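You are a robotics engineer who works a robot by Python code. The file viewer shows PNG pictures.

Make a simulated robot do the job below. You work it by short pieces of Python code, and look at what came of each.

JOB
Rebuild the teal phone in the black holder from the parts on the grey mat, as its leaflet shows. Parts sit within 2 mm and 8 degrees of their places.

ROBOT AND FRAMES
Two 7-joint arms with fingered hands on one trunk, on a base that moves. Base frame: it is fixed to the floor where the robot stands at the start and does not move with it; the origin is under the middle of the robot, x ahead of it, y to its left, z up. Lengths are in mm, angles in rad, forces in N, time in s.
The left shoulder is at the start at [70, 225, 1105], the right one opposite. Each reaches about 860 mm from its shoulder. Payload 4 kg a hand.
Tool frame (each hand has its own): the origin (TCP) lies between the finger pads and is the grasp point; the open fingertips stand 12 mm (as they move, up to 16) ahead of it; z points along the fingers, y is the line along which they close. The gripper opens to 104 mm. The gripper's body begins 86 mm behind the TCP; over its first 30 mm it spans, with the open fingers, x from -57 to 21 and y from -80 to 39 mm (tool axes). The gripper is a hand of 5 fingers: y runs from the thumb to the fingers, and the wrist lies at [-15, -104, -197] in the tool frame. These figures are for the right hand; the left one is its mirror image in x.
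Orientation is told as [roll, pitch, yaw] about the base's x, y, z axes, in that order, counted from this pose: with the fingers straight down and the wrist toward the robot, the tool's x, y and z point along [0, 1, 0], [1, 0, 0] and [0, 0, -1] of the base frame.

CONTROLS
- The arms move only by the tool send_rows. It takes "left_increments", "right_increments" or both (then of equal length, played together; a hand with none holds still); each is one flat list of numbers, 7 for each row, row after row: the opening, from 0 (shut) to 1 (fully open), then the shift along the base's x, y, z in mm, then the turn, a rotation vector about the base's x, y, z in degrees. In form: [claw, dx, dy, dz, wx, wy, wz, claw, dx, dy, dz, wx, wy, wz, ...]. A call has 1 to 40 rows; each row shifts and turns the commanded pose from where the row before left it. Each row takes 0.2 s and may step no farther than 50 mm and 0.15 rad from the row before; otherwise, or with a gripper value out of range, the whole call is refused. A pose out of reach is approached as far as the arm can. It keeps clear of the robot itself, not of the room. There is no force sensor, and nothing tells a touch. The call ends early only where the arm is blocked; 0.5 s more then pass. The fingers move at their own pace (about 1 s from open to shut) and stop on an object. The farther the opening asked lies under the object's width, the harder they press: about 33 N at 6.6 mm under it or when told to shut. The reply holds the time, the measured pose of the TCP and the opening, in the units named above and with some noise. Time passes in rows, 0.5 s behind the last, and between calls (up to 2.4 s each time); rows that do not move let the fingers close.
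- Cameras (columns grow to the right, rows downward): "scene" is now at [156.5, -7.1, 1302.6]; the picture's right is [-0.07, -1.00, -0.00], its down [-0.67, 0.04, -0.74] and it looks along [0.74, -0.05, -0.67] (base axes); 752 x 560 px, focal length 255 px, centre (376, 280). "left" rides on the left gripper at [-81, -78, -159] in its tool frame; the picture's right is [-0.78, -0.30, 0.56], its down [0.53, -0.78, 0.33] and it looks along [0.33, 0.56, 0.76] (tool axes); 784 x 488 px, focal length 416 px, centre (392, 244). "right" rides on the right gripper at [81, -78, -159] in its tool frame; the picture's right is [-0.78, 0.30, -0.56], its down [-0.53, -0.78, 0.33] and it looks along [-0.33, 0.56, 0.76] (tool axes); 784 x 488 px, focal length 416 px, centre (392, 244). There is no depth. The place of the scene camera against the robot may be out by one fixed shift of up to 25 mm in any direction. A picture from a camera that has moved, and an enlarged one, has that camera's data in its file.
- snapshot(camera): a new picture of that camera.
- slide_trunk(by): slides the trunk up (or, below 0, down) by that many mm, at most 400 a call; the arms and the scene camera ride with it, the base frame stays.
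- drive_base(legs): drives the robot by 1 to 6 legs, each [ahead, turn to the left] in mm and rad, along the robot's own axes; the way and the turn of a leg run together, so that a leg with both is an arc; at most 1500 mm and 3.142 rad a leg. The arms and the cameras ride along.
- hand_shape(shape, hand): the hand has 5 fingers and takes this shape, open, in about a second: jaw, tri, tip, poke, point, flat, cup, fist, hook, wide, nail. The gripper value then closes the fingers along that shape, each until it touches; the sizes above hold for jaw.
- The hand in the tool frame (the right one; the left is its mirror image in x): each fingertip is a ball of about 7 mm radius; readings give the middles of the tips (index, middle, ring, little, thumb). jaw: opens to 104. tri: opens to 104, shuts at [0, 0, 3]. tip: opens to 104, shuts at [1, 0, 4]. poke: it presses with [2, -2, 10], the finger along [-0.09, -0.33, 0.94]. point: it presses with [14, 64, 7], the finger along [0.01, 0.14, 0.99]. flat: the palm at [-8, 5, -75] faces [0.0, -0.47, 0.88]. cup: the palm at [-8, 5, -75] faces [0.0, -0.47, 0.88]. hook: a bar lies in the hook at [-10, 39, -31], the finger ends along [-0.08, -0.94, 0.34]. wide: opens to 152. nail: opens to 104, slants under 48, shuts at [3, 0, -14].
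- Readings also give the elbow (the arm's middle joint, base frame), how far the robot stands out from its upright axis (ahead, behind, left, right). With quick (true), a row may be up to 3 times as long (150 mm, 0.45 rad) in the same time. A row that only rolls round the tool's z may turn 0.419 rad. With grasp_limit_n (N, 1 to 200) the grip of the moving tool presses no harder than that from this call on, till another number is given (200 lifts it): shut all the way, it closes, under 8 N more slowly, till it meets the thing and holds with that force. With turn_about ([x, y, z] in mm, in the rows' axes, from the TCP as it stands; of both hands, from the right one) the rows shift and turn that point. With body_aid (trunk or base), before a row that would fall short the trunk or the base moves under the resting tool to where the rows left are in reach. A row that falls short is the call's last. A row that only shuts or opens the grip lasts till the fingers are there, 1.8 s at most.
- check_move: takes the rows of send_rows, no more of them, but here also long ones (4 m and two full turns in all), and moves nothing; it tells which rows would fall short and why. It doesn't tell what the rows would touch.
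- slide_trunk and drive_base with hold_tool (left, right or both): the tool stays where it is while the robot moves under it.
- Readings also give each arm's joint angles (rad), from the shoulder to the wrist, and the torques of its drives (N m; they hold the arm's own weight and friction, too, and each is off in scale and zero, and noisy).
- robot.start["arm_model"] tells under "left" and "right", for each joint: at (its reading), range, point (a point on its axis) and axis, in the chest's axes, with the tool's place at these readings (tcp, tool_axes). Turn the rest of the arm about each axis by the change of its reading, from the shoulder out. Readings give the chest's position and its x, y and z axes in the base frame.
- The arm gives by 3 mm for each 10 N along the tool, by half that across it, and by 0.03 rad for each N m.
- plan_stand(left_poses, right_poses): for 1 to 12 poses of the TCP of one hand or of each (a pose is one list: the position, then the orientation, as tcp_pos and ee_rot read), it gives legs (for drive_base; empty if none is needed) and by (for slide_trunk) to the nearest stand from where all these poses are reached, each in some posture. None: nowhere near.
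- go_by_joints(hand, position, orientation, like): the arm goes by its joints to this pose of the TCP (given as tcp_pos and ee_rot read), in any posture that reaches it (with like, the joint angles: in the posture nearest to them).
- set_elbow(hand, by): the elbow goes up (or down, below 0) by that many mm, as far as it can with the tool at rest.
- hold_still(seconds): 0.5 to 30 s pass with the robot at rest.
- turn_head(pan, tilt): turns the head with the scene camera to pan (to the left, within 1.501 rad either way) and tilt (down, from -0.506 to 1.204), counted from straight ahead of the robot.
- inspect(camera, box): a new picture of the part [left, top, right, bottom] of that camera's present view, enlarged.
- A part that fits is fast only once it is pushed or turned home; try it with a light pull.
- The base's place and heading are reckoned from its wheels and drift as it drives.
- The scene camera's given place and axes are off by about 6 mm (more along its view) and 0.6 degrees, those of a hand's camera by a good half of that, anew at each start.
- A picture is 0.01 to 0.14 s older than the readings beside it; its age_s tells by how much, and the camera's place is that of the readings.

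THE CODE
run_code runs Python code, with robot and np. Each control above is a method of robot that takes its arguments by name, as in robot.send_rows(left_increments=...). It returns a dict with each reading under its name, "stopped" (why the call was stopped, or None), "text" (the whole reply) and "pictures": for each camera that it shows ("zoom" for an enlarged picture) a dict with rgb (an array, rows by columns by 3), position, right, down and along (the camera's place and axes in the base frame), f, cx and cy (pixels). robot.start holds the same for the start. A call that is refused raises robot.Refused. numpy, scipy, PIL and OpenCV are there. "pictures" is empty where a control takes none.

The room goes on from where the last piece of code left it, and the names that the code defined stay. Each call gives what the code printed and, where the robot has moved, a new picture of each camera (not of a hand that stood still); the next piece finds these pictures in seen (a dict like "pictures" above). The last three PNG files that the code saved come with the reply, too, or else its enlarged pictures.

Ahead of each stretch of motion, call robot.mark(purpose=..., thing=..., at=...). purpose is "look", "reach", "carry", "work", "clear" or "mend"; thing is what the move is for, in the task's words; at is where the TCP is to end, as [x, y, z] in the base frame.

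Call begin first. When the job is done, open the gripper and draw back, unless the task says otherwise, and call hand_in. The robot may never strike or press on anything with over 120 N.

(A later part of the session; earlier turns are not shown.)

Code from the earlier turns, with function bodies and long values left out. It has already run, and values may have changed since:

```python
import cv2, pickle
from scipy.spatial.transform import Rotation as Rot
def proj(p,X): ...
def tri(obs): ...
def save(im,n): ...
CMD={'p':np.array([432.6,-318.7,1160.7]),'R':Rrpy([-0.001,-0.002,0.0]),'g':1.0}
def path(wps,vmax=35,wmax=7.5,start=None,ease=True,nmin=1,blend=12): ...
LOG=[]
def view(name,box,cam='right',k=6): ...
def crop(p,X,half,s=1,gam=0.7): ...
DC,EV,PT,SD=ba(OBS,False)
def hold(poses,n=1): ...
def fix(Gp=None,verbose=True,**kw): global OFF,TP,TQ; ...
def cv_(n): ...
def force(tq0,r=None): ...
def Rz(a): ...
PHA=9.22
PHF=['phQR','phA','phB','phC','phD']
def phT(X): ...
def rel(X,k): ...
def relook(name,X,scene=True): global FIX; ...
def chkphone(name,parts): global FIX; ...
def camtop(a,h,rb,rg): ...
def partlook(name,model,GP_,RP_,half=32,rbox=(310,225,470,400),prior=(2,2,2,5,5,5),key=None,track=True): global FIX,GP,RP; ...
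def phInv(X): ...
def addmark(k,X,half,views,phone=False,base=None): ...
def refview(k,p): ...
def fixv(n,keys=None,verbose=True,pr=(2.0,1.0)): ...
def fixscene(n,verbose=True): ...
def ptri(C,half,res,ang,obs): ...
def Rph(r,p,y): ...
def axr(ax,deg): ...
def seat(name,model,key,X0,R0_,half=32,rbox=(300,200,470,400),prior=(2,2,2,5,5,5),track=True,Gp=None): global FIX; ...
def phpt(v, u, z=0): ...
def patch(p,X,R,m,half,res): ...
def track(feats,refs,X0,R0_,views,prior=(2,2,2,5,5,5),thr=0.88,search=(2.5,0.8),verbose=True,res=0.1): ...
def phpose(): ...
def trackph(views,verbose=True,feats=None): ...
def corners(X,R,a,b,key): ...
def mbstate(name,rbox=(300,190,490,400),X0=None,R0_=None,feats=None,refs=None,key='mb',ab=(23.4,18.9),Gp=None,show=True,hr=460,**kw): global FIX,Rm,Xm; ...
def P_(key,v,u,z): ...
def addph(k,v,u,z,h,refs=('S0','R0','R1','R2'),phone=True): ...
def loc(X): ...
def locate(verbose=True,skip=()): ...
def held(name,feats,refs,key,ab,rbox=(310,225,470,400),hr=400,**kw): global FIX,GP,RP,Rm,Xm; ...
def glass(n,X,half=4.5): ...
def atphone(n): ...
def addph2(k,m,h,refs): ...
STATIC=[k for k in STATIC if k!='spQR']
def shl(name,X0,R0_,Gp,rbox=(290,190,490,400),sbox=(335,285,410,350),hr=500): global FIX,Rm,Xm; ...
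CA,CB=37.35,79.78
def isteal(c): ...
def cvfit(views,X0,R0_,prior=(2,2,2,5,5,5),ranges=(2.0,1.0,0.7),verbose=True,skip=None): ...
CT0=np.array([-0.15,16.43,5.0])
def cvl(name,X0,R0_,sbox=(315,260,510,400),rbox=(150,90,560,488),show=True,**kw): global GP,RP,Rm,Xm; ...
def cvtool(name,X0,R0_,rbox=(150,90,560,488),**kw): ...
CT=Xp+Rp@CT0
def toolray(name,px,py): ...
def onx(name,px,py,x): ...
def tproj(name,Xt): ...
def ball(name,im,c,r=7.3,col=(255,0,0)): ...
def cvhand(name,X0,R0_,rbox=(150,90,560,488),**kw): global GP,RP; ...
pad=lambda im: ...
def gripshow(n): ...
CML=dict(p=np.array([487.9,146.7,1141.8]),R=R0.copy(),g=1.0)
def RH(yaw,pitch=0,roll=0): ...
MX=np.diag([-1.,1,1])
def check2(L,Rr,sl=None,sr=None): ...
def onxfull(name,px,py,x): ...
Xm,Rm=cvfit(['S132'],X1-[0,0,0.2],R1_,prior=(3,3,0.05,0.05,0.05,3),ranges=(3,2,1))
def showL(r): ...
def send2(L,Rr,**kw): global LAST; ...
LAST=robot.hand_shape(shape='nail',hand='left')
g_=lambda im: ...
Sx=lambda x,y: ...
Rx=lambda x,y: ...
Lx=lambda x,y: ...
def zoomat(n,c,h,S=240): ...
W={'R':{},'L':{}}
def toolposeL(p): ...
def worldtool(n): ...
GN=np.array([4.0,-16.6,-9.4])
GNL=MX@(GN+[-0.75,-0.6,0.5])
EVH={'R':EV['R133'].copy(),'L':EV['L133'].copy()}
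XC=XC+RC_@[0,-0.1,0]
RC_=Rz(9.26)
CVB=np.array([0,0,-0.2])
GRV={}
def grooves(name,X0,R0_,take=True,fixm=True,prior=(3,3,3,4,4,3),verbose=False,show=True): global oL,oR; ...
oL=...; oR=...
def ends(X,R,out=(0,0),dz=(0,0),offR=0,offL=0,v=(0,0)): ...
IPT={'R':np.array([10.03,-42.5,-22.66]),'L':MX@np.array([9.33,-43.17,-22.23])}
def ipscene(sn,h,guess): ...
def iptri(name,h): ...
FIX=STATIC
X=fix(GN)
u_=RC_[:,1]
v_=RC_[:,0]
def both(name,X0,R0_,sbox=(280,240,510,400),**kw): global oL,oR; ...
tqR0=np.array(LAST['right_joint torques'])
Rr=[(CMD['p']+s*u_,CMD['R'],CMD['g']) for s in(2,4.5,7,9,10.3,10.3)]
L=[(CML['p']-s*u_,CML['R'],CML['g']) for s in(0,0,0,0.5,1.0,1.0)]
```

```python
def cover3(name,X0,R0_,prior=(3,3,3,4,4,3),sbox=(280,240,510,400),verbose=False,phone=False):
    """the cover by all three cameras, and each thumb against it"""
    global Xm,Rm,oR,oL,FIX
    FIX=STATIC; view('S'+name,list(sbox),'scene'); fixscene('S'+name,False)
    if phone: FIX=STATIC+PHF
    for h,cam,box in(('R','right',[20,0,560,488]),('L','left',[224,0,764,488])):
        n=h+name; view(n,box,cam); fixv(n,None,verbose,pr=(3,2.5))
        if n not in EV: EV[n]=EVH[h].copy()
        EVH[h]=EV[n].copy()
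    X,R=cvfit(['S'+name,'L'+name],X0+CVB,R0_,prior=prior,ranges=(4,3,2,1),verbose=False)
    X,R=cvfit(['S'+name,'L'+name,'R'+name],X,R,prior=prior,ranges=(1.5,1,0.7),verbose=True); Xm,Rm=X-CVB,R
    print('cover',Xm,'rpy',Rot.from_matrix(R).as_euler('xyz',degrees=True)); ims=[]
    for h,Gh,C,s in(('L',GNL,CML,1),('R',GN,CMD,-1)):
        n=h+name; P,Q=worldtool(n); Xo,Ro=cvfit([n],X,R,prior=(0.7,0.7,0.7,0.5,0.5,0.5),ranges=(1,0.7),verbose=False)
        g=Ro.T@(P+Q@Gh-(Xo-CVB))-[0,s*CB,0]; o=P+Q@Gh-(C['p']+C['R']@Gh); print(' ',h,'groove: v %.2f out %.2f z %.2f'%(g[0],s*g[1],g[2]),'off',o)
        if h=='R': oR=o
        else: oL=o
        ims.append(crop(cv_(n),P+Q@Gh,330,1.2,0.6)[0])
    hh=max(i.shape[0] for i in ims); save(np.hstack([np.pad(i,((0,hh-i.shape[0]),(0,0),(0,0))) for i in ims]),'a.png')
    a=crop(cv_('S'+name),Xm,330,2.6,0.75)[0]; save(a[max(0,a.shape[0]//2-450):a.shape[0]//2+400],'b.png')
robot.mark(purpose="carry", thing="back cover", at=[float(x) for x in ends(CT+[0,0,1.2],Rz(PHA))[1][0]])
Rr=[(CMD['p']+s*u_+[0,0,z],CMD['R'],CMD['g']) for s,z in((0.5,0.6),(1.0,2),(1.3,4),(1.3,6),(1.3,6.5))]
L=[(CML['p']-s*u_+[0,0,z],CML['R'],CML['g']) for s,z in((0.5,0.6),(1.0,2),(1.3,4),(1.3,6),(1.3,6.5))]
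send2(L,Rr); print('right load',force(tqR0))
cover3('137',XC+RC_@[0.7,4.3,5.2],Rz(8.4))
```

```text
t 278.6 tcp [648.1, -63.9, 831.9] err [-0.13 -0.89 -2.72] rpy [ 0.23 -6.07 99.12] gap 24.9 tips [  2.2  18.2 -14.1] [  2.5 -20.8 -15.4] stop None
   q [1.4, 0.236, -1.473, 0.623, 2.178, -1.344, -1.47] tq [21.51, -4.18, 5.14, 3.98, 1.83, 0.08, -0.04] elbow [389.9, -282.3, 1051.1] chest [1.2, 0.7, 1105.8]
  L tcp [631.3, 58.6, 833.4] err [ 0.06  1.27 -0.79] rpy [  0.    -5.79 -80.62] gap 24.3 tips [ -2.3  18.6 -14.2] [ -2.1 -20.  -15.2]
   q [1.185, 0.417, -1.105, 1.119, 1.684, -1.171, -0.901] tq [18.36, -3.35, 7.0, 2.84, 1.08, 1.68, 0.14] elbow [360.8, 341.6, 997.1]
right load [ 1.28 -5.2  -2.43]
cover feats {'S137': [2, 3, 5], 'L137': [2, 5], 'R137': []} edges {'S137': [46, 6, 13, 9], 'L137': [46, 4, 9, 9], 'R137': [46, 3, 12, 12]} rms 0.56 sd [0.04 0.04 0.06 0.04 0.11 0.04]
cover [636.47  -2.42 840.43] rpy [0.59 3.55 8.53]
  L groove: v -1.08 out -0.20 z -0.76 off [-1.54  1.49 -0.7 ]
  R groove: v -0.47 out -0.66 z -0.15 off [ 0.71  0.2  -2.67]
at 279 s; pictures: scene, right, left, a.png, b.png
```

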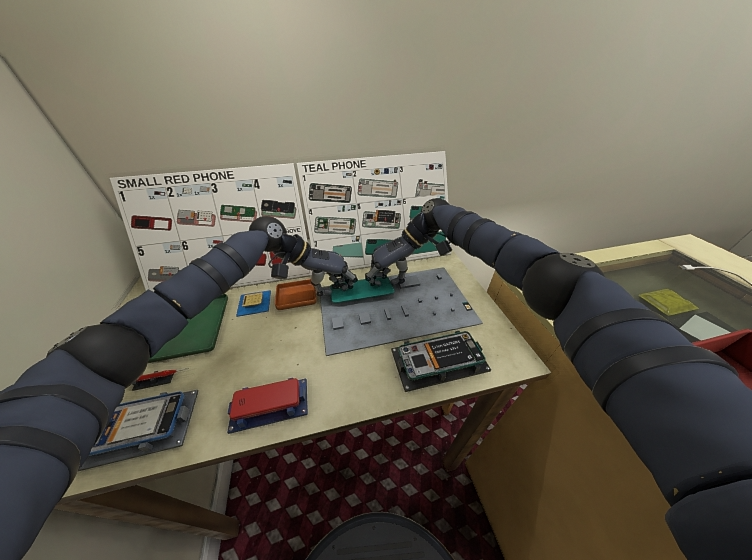

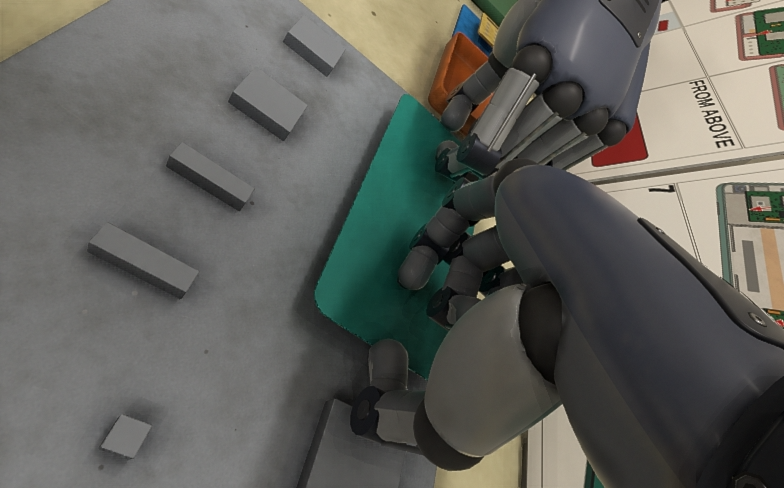

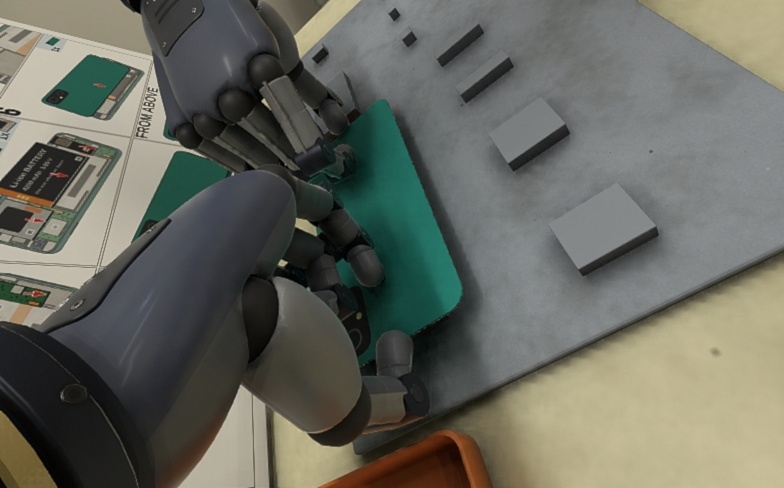

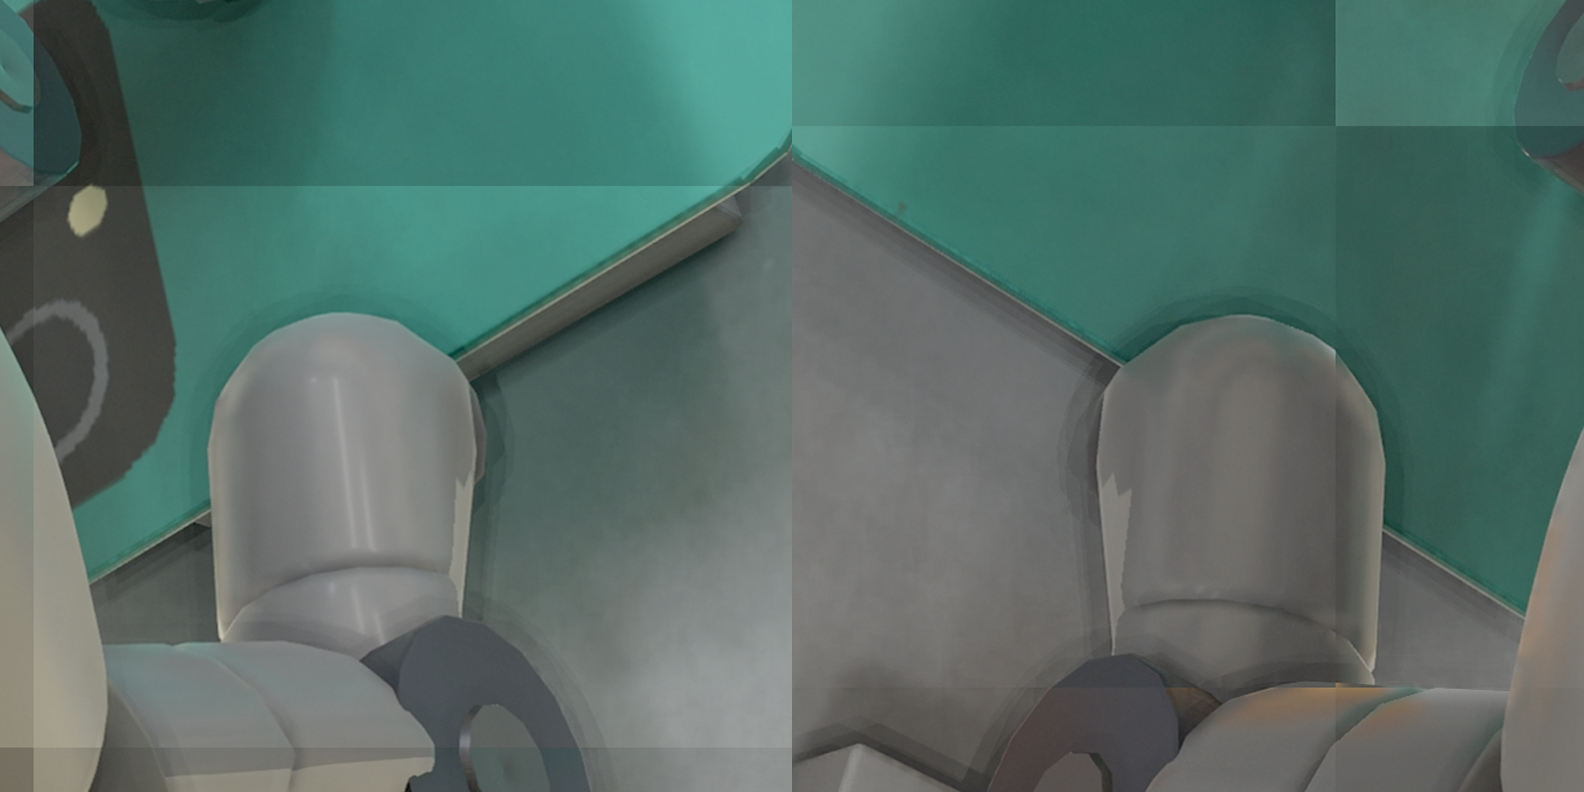

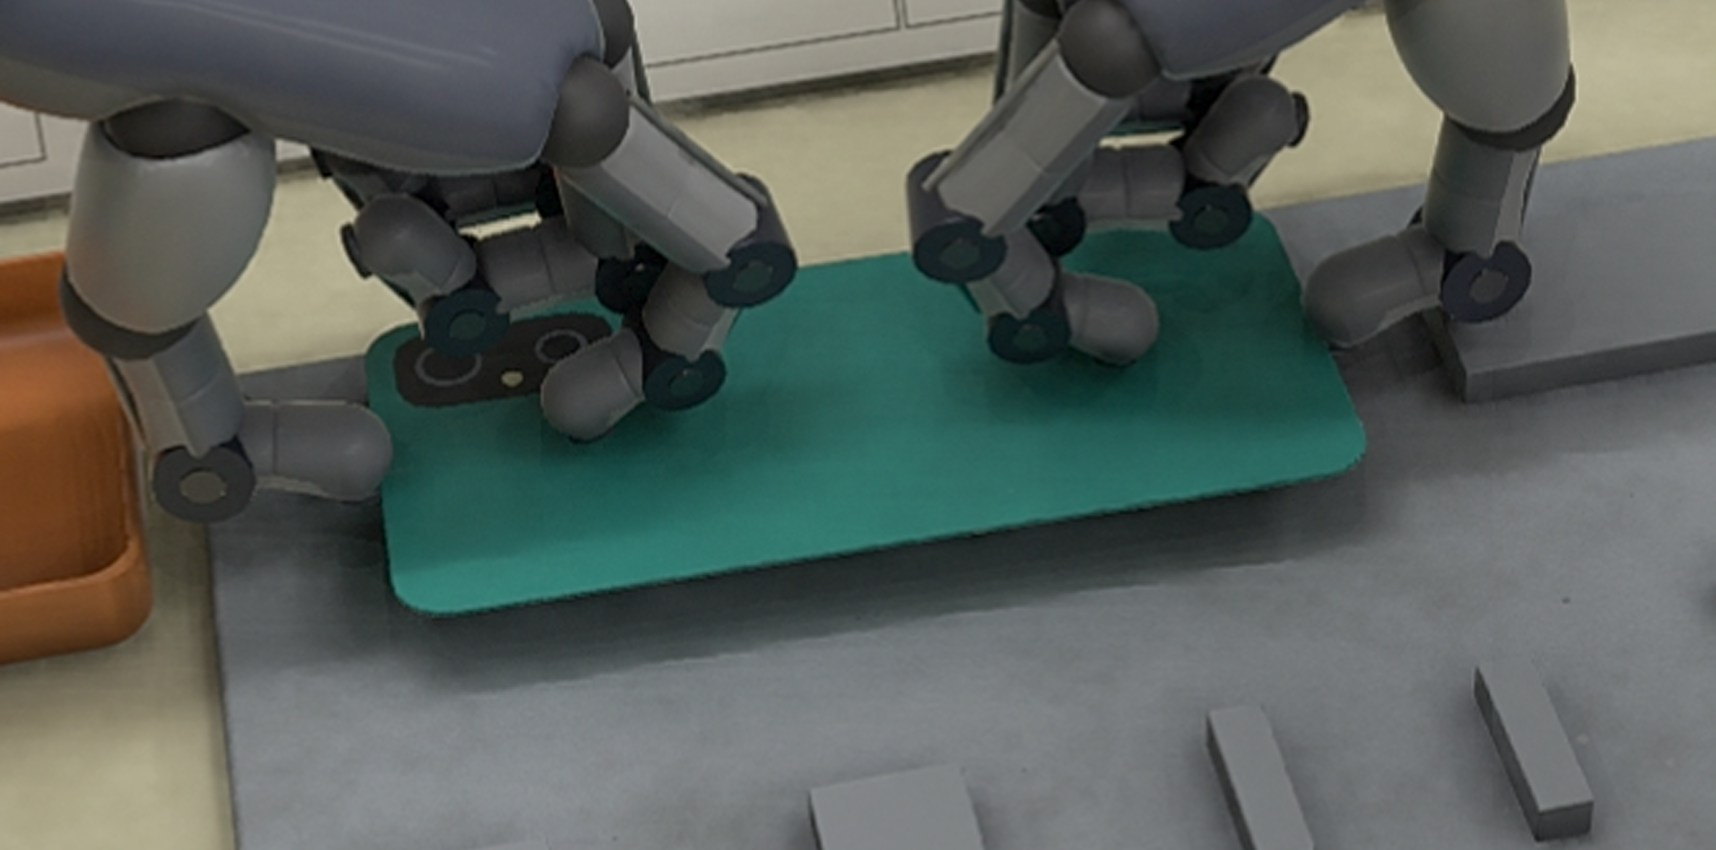

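```python
def rigid(wps,**kw):
    """wps: (shift, turn) of the cover from where it is; gives rows for both hands"""
    c=0.5*(CML['p']+CML['R']@GNL+CMD['p']+CMD['R']@GN)
    ps=path([(c+np.array(d,float),R,0) for d,R in wps],start=dict(p=c,R=np.eye(3),g=0),**kw)
    return [(p+R@(CML['p']-c),R@CML['R'],CML['g']) for p,R,_ in ps],[(p+R@(CMD['p']-c),R@CMD['R'],CMD['g']) for p,R,_ in ps]
dR=Rz(PHA)@Rm.T; d=np.array([0,0,10.]); X0=Xm+d
L,Rr=rigid([(d,dR)],vmax=4,wmax=1.5,blend=1); print(len(L))
send2(L,Rr); print('right load',force(tqR0))
cover3('138',X0,Rz(PHA))
```

```text
4
t 279.9 tcp [651.4, -65.0, 841.5] err [ 1.55 -2.25 -3.95] rpy [ -3.44  -5.39 100.55] gap 25.0 tips [  2.2  18.2 -14.1] [  2.5 -20.8 -15.4] stop None
   q [1.41, 0.288, -1.468, 0.733, 2.152, -1.292, -1.464] tq [20.41, -4.85, 5.97, 4.25, 2.08, 0.2, -0.09] elbow [388.8, -300.1, 1057.5] chest [1.1, 0.7, 1105.8]
  L tcp [632.0, 59.7, 843.1] err [ 1.49  2.48 -0.74] rpy [  3.38  -6.59 -79.98] gap 24.0 tips [ -2.3  18.6 -14.2] [ -2.5 -20.4 -14.8]
   q [1.175, 0.457, -1.101, 1.211, 1.644, -1.117, -0.859] tq [17.94, -4.03, 7.3, 3.19, 1.13, 2.04, 0.13] elbow [355.6, 356.7, 993.5]
right load [ 1.37 -6.77 -2.41]
cover feats {'S138': [2, 5], 'L138': [2, 5], 'R138': []} edges {'S138': [46, 7, 14, 9], 'L138': [46, 3, 11, 9], 'R138': [46, 2, 11, 10]} rms 0.67 sd [0.05 0.05 0.06 0.05 0.12 0.05]
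cover [637.61  -3.   850.49] rpy [ 0.17 -0.42  9.28]
  L groove: v -1.97 out 0.55 z -1.37 off [-0.82  1.48 -1.3 ]
  R groove: v -0.90 out -0.06 z -0.25 off [ 1.06 -0.96 -3.39]
at 280 s; pictures: scene, right, left, a.png, b.png
```

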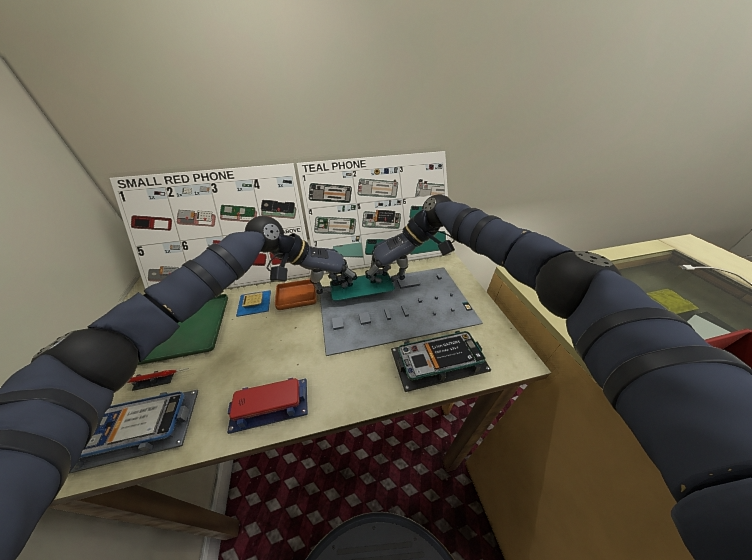

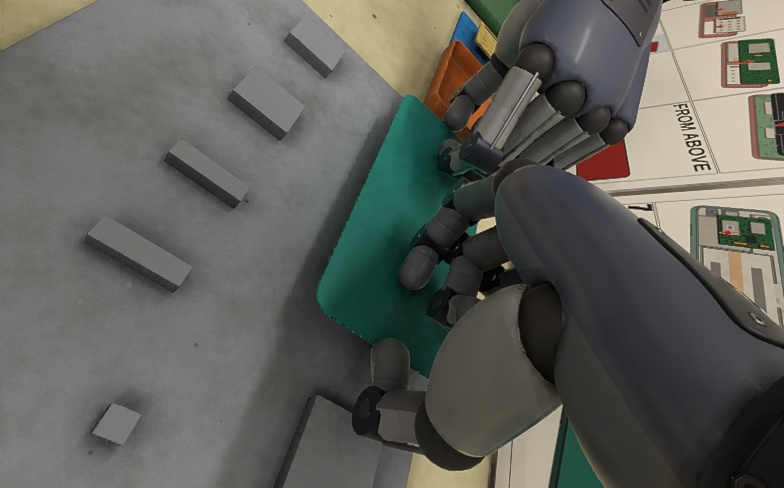

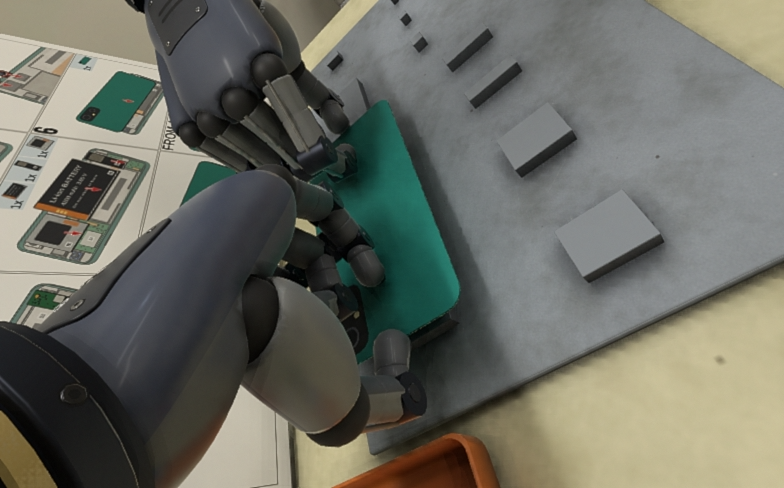

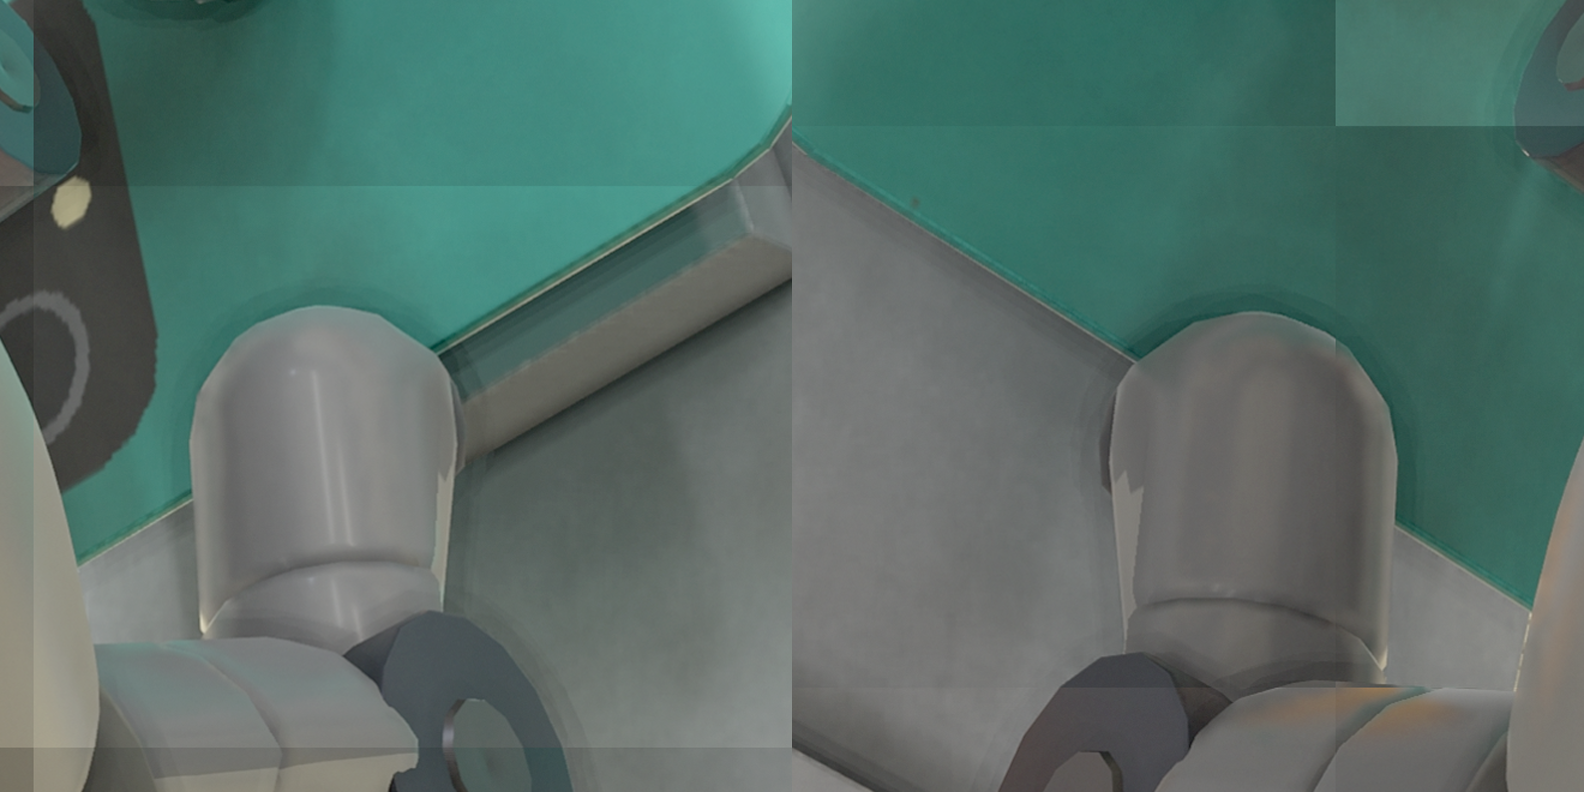

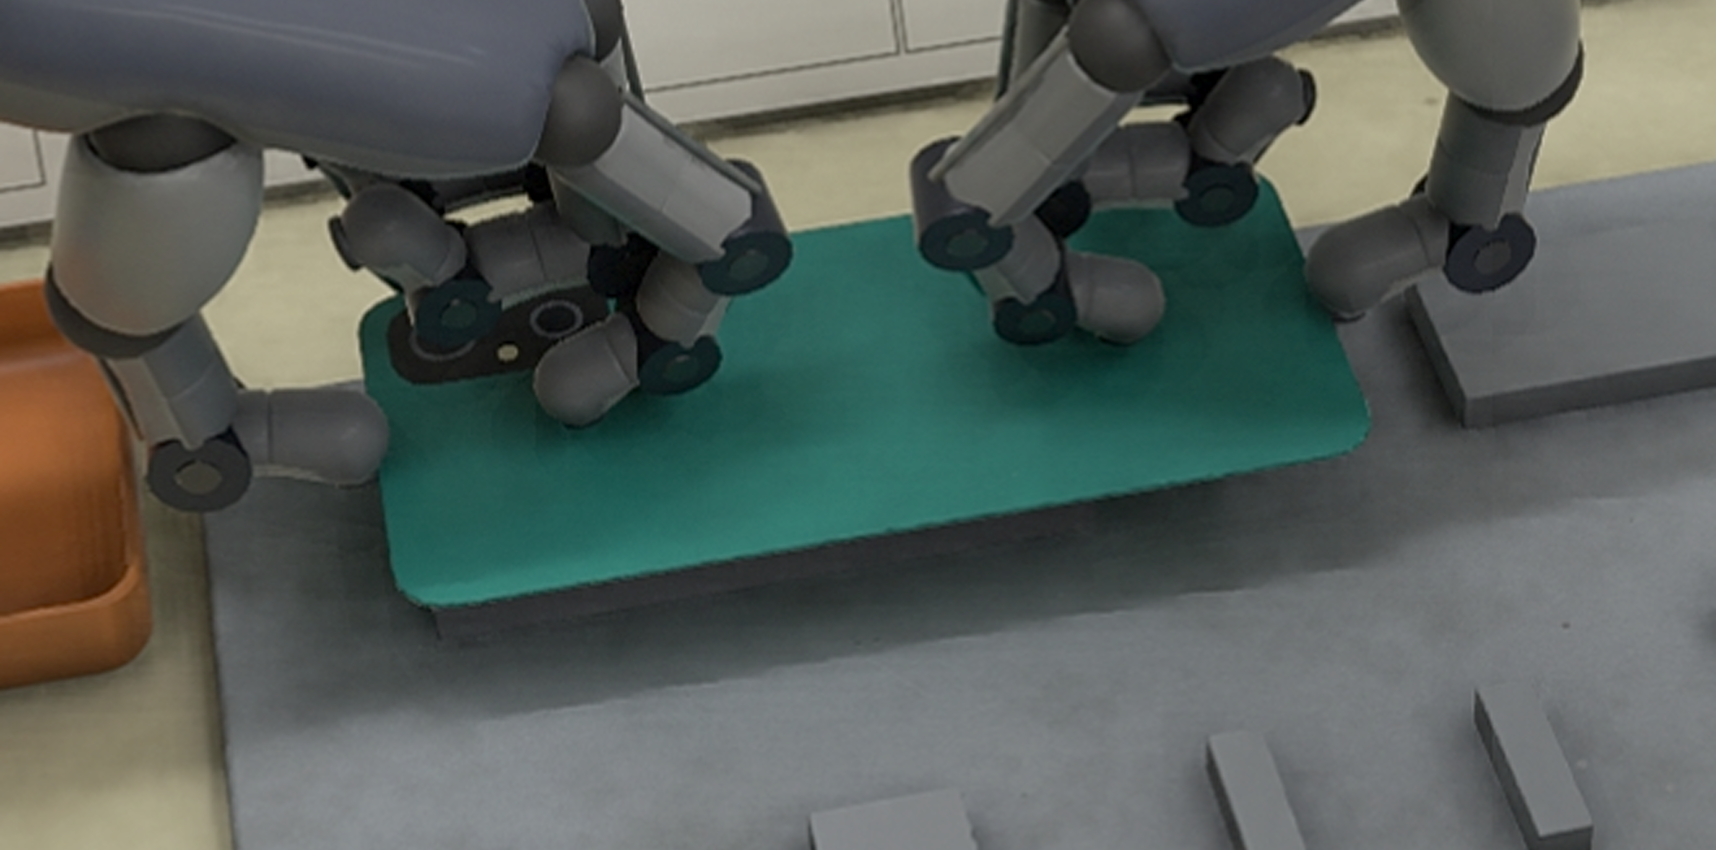

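```python
Xp,Rp=phpose(); CT=Xp+Rp@CT0; D_=CT+[0,0,13]-Xm; dz=864-Xm[2]
d1=np.r_[D_[:2]*0.5,dz]; X0=Xm+d1; I3=np.eye(3)
L,Rr=rigid([(np.r_[D_[:2]*0.08,dz],I3),(d1,I3)],vmax=17,blend=8); print(len(L),check2(L,Rr)[:30])
send2(L,Rr); print('right load',force(tqR0))
cover3('139',X0,Rm)
```

```text
11 every row is in reach
left fin
t 282.6 tcp [545.0, -141.7, 856.4] err [ 0.65 -2.62 -2.56] rpy [ -3.44  -5.21 100.55] gap 24.2 tips [  2.2  18.2 -14.1] [  1.8 -20.1 -15.6] stop None
   q [1.382, 0.768, -1.466, 1.45, 2.105, -1.166, -1.248] tq [16.44, -3.44, 7.49, 3.97, 1.93, 0.65, -0.03] elbow [315.6, -440.0, 1057.9] chest [1.2, 0.8, 1106.1]
  L tcp [527.0, -16.4, 855.4] err [ 1.98  2.7  -1.95] rpy [  3.55  -6.42 -79.87] gap 23.7 tips [ -2.3  18.6 -14.2] [ -2.5 -20.4 -14.8]
   q [1.148, 0.503, -1.197, 1.682, 1.415, -1.025, -0.375] tq [15.8, -4.54, 8.0, 2.71, 0.49, 2.78, 0.19] elbow [344.9, 371.4, 986.0]
right load [ 0.83 -6.65 -3.48]
cover feats {'S139': [2, 3, 5], 'L139': [2, 5], 'R139': []} edges {'S139': [46, 8, 13, 8], 'L139': [46, 5, 10, 4], 'R139': [46, 3, 10, 11]} rms 0.78 sd [0.05 0.04 0.07 0.06 0.11 0.05]
cover [532.86 -78.59 864.51] rpy [-0.22 -0.54  8.65]
  L groove: v -2.62 out 0.80 z -1.08 off [ 0.42  2.5  -1.24]
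  R groove: v -0.44 out -0.17 z -0.69 off [ 1.29  0.1  -2.17]
at 283 s; pictures: scene, right, left, a.png, b.png
```

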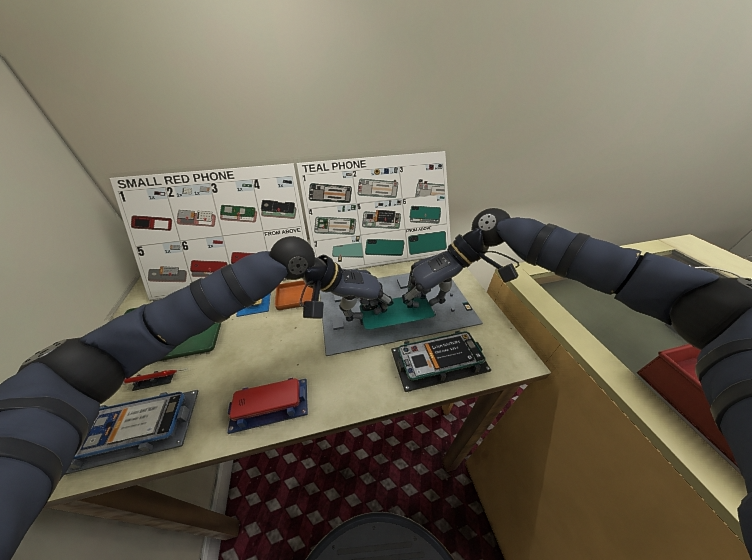

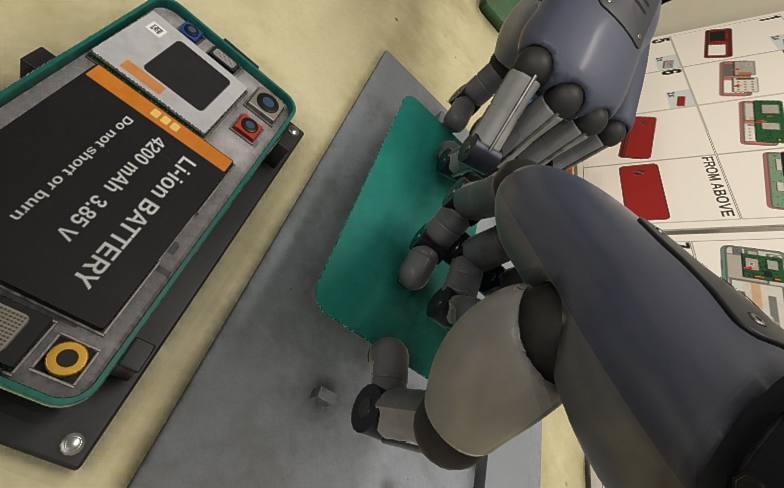

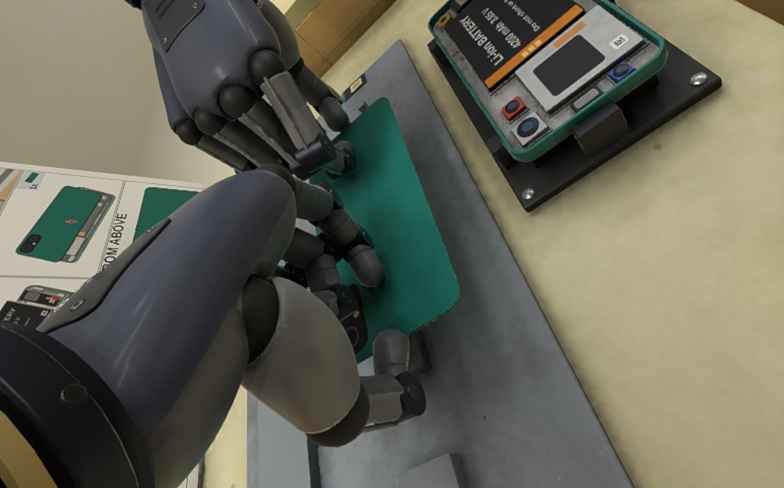

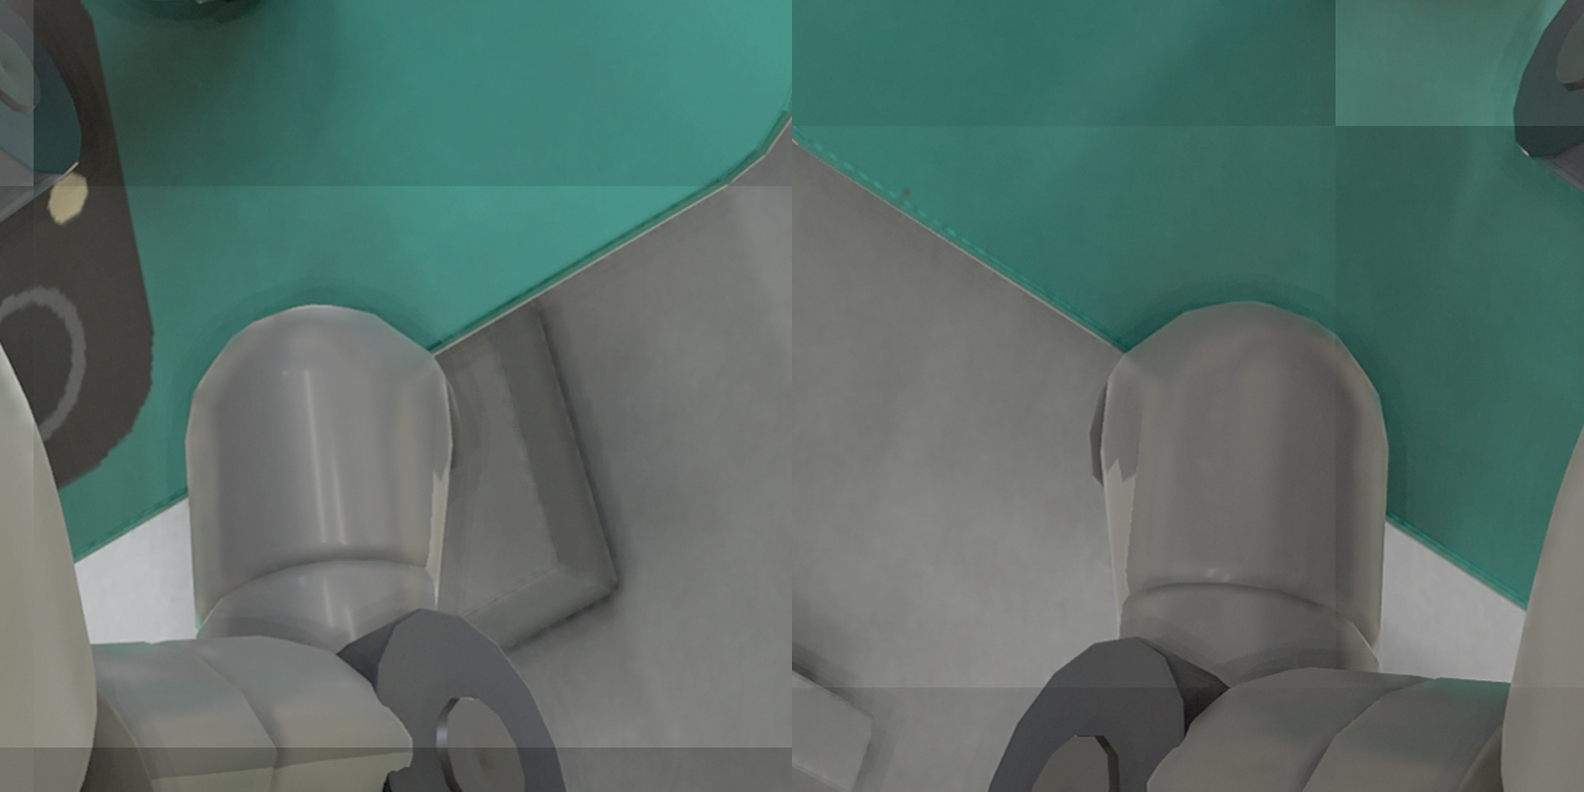

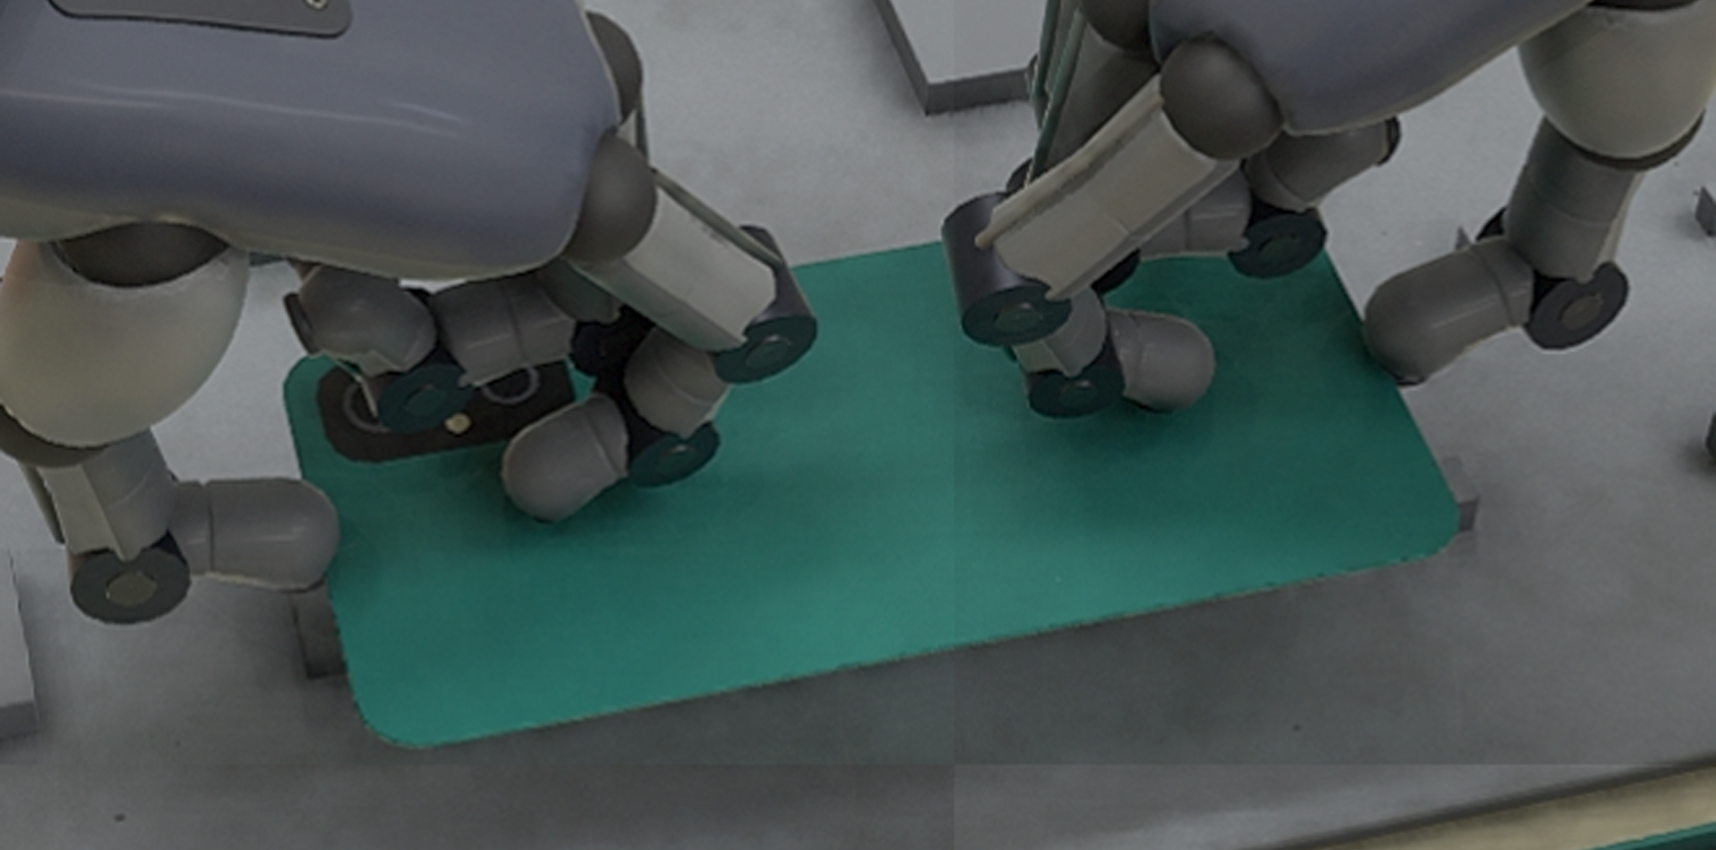

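```python
trackph(['S139']); Xp,Rp=phpose(); CT=Xp+Rp@CT0; print(CT,PHA)
PHF_old=list(PHF); PHF.clear()
d=CT+[0,0,7.5]-Xm; dR=Rz(PHA)@Rm.T; X0=Xm+d
L,Rr=rigid([(np.r_[d[:2]*0.93,-1],dR),(d,dR)],vmax=17,blend=5); L=hold(L,1); Rr=hold(Rr,1); print(len(L),check2(L,Rr)[:30])
send2(L,Rr); print('right load',force(tqR0))
def cvrel():
    Xp,Rp=phpose(); c=Xp+Rp@CT0; print('cover on phone: v,u,z',Rp.T@(Xm-c),'rpy',Rot.from_matrix(Rp.T@Rm).as_euler('xyz',degrees=True))
    print('NL NR FR FL\n',np.array([Rp.T@(Xm+Rm@[s*CA,t*CB,0]-c)-[s*CA,t*CB,0] for s,t in((-1,1),(-1,-1),(1,-1),(1,1))]))
cover3('140',X0,Rz(PHA),sbox=(345,280,510,400),verbose=True); cvrel()
```

```text
track n {'S139': [21, 22, 23, 24, 25, 26, 27, 28, 29]} rms 0.38 sd [0.05 0.04 0.   0.   0.   0.03]
phone [-0.09  0.3 ] 0.46
[ 426.6  -155.73  850.34] 9.676930149741464
12 every row is in reach
left fin
t 285.5 tcp [440.0, -217.7, 850.3] err [ 0.9  -1.75 -1.71] rpy [ -2.92  -5.61 101.7 ] gap 24.8 tips [  2.2  18.2 -14.1] [  3.1 -20.1 -15.2] stop None
   q [1.328, 1.15, -1.48, 1.838, 2.133, -1.133, -1.293] tq [12.45, -2.12, 6.72, 4.93, 2.19, 0.73, 0.03] elbow [219.6, -517.2, 1068.6] chest [1.1, 0.7, 1106.0]
  L tcp [416.6, -94.1, 847.3] err [-1.    2.24 -3.58] rpy [  3.09  -5.96 -78.72] gap 23.7 tips [ -2.3  18.6 -14.2] [ -2.5 -20.4 -14.8]
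   q [1.107, 0.38, -1.302, 1.97, 1.065, -1.063, 0.117] tq [13.87, -6.74, 8.19, 1.65, -0.27, 3.4, 0.17] elbow [351.3, 330.8, 970.5]
right load [ 1.55 -8.54 -1.94]
R140 marks ['spot9'] x [-0.05 -0.01 -0.01 -0.    0.17 -0.08] rms 0.0
L140 no marks
cover feats {'S140': [5], 'L140': [2, 5], 'R140': []} edges {'S140': [45, 13, 8, 5], 'L140': [46, 3, 11, 8], 'R140': [46, 2, 10, 11]} rms 0.88 sd [0.06 0.05 0.07 0.05 0.13 0.06]
cover [ 425.26 -156.21  856.92] rpy [-0.38  0.33 10.67]
  L groove: v -1.60 out 0.50 z -1.23 off [-2.04  2.02 -1.95]
  R groove: v -0.21 out -0.14 z -0.81 off [ 1.66 -0.54 -2.95]
cover on phone: v,u,z [-1.41 -0.24  6.58] rpy [-0.38  0.33  0.99]
NL NR FR FL
 [[-2.78 -0.9   6.26]
 [-0.02 -0.88  7.33]
 [-0.03  0.41  6.9 ]
 [-2.79  0.39  5.83]]
at 285 s; pictures: scene, right, left, a.png, b.png
```

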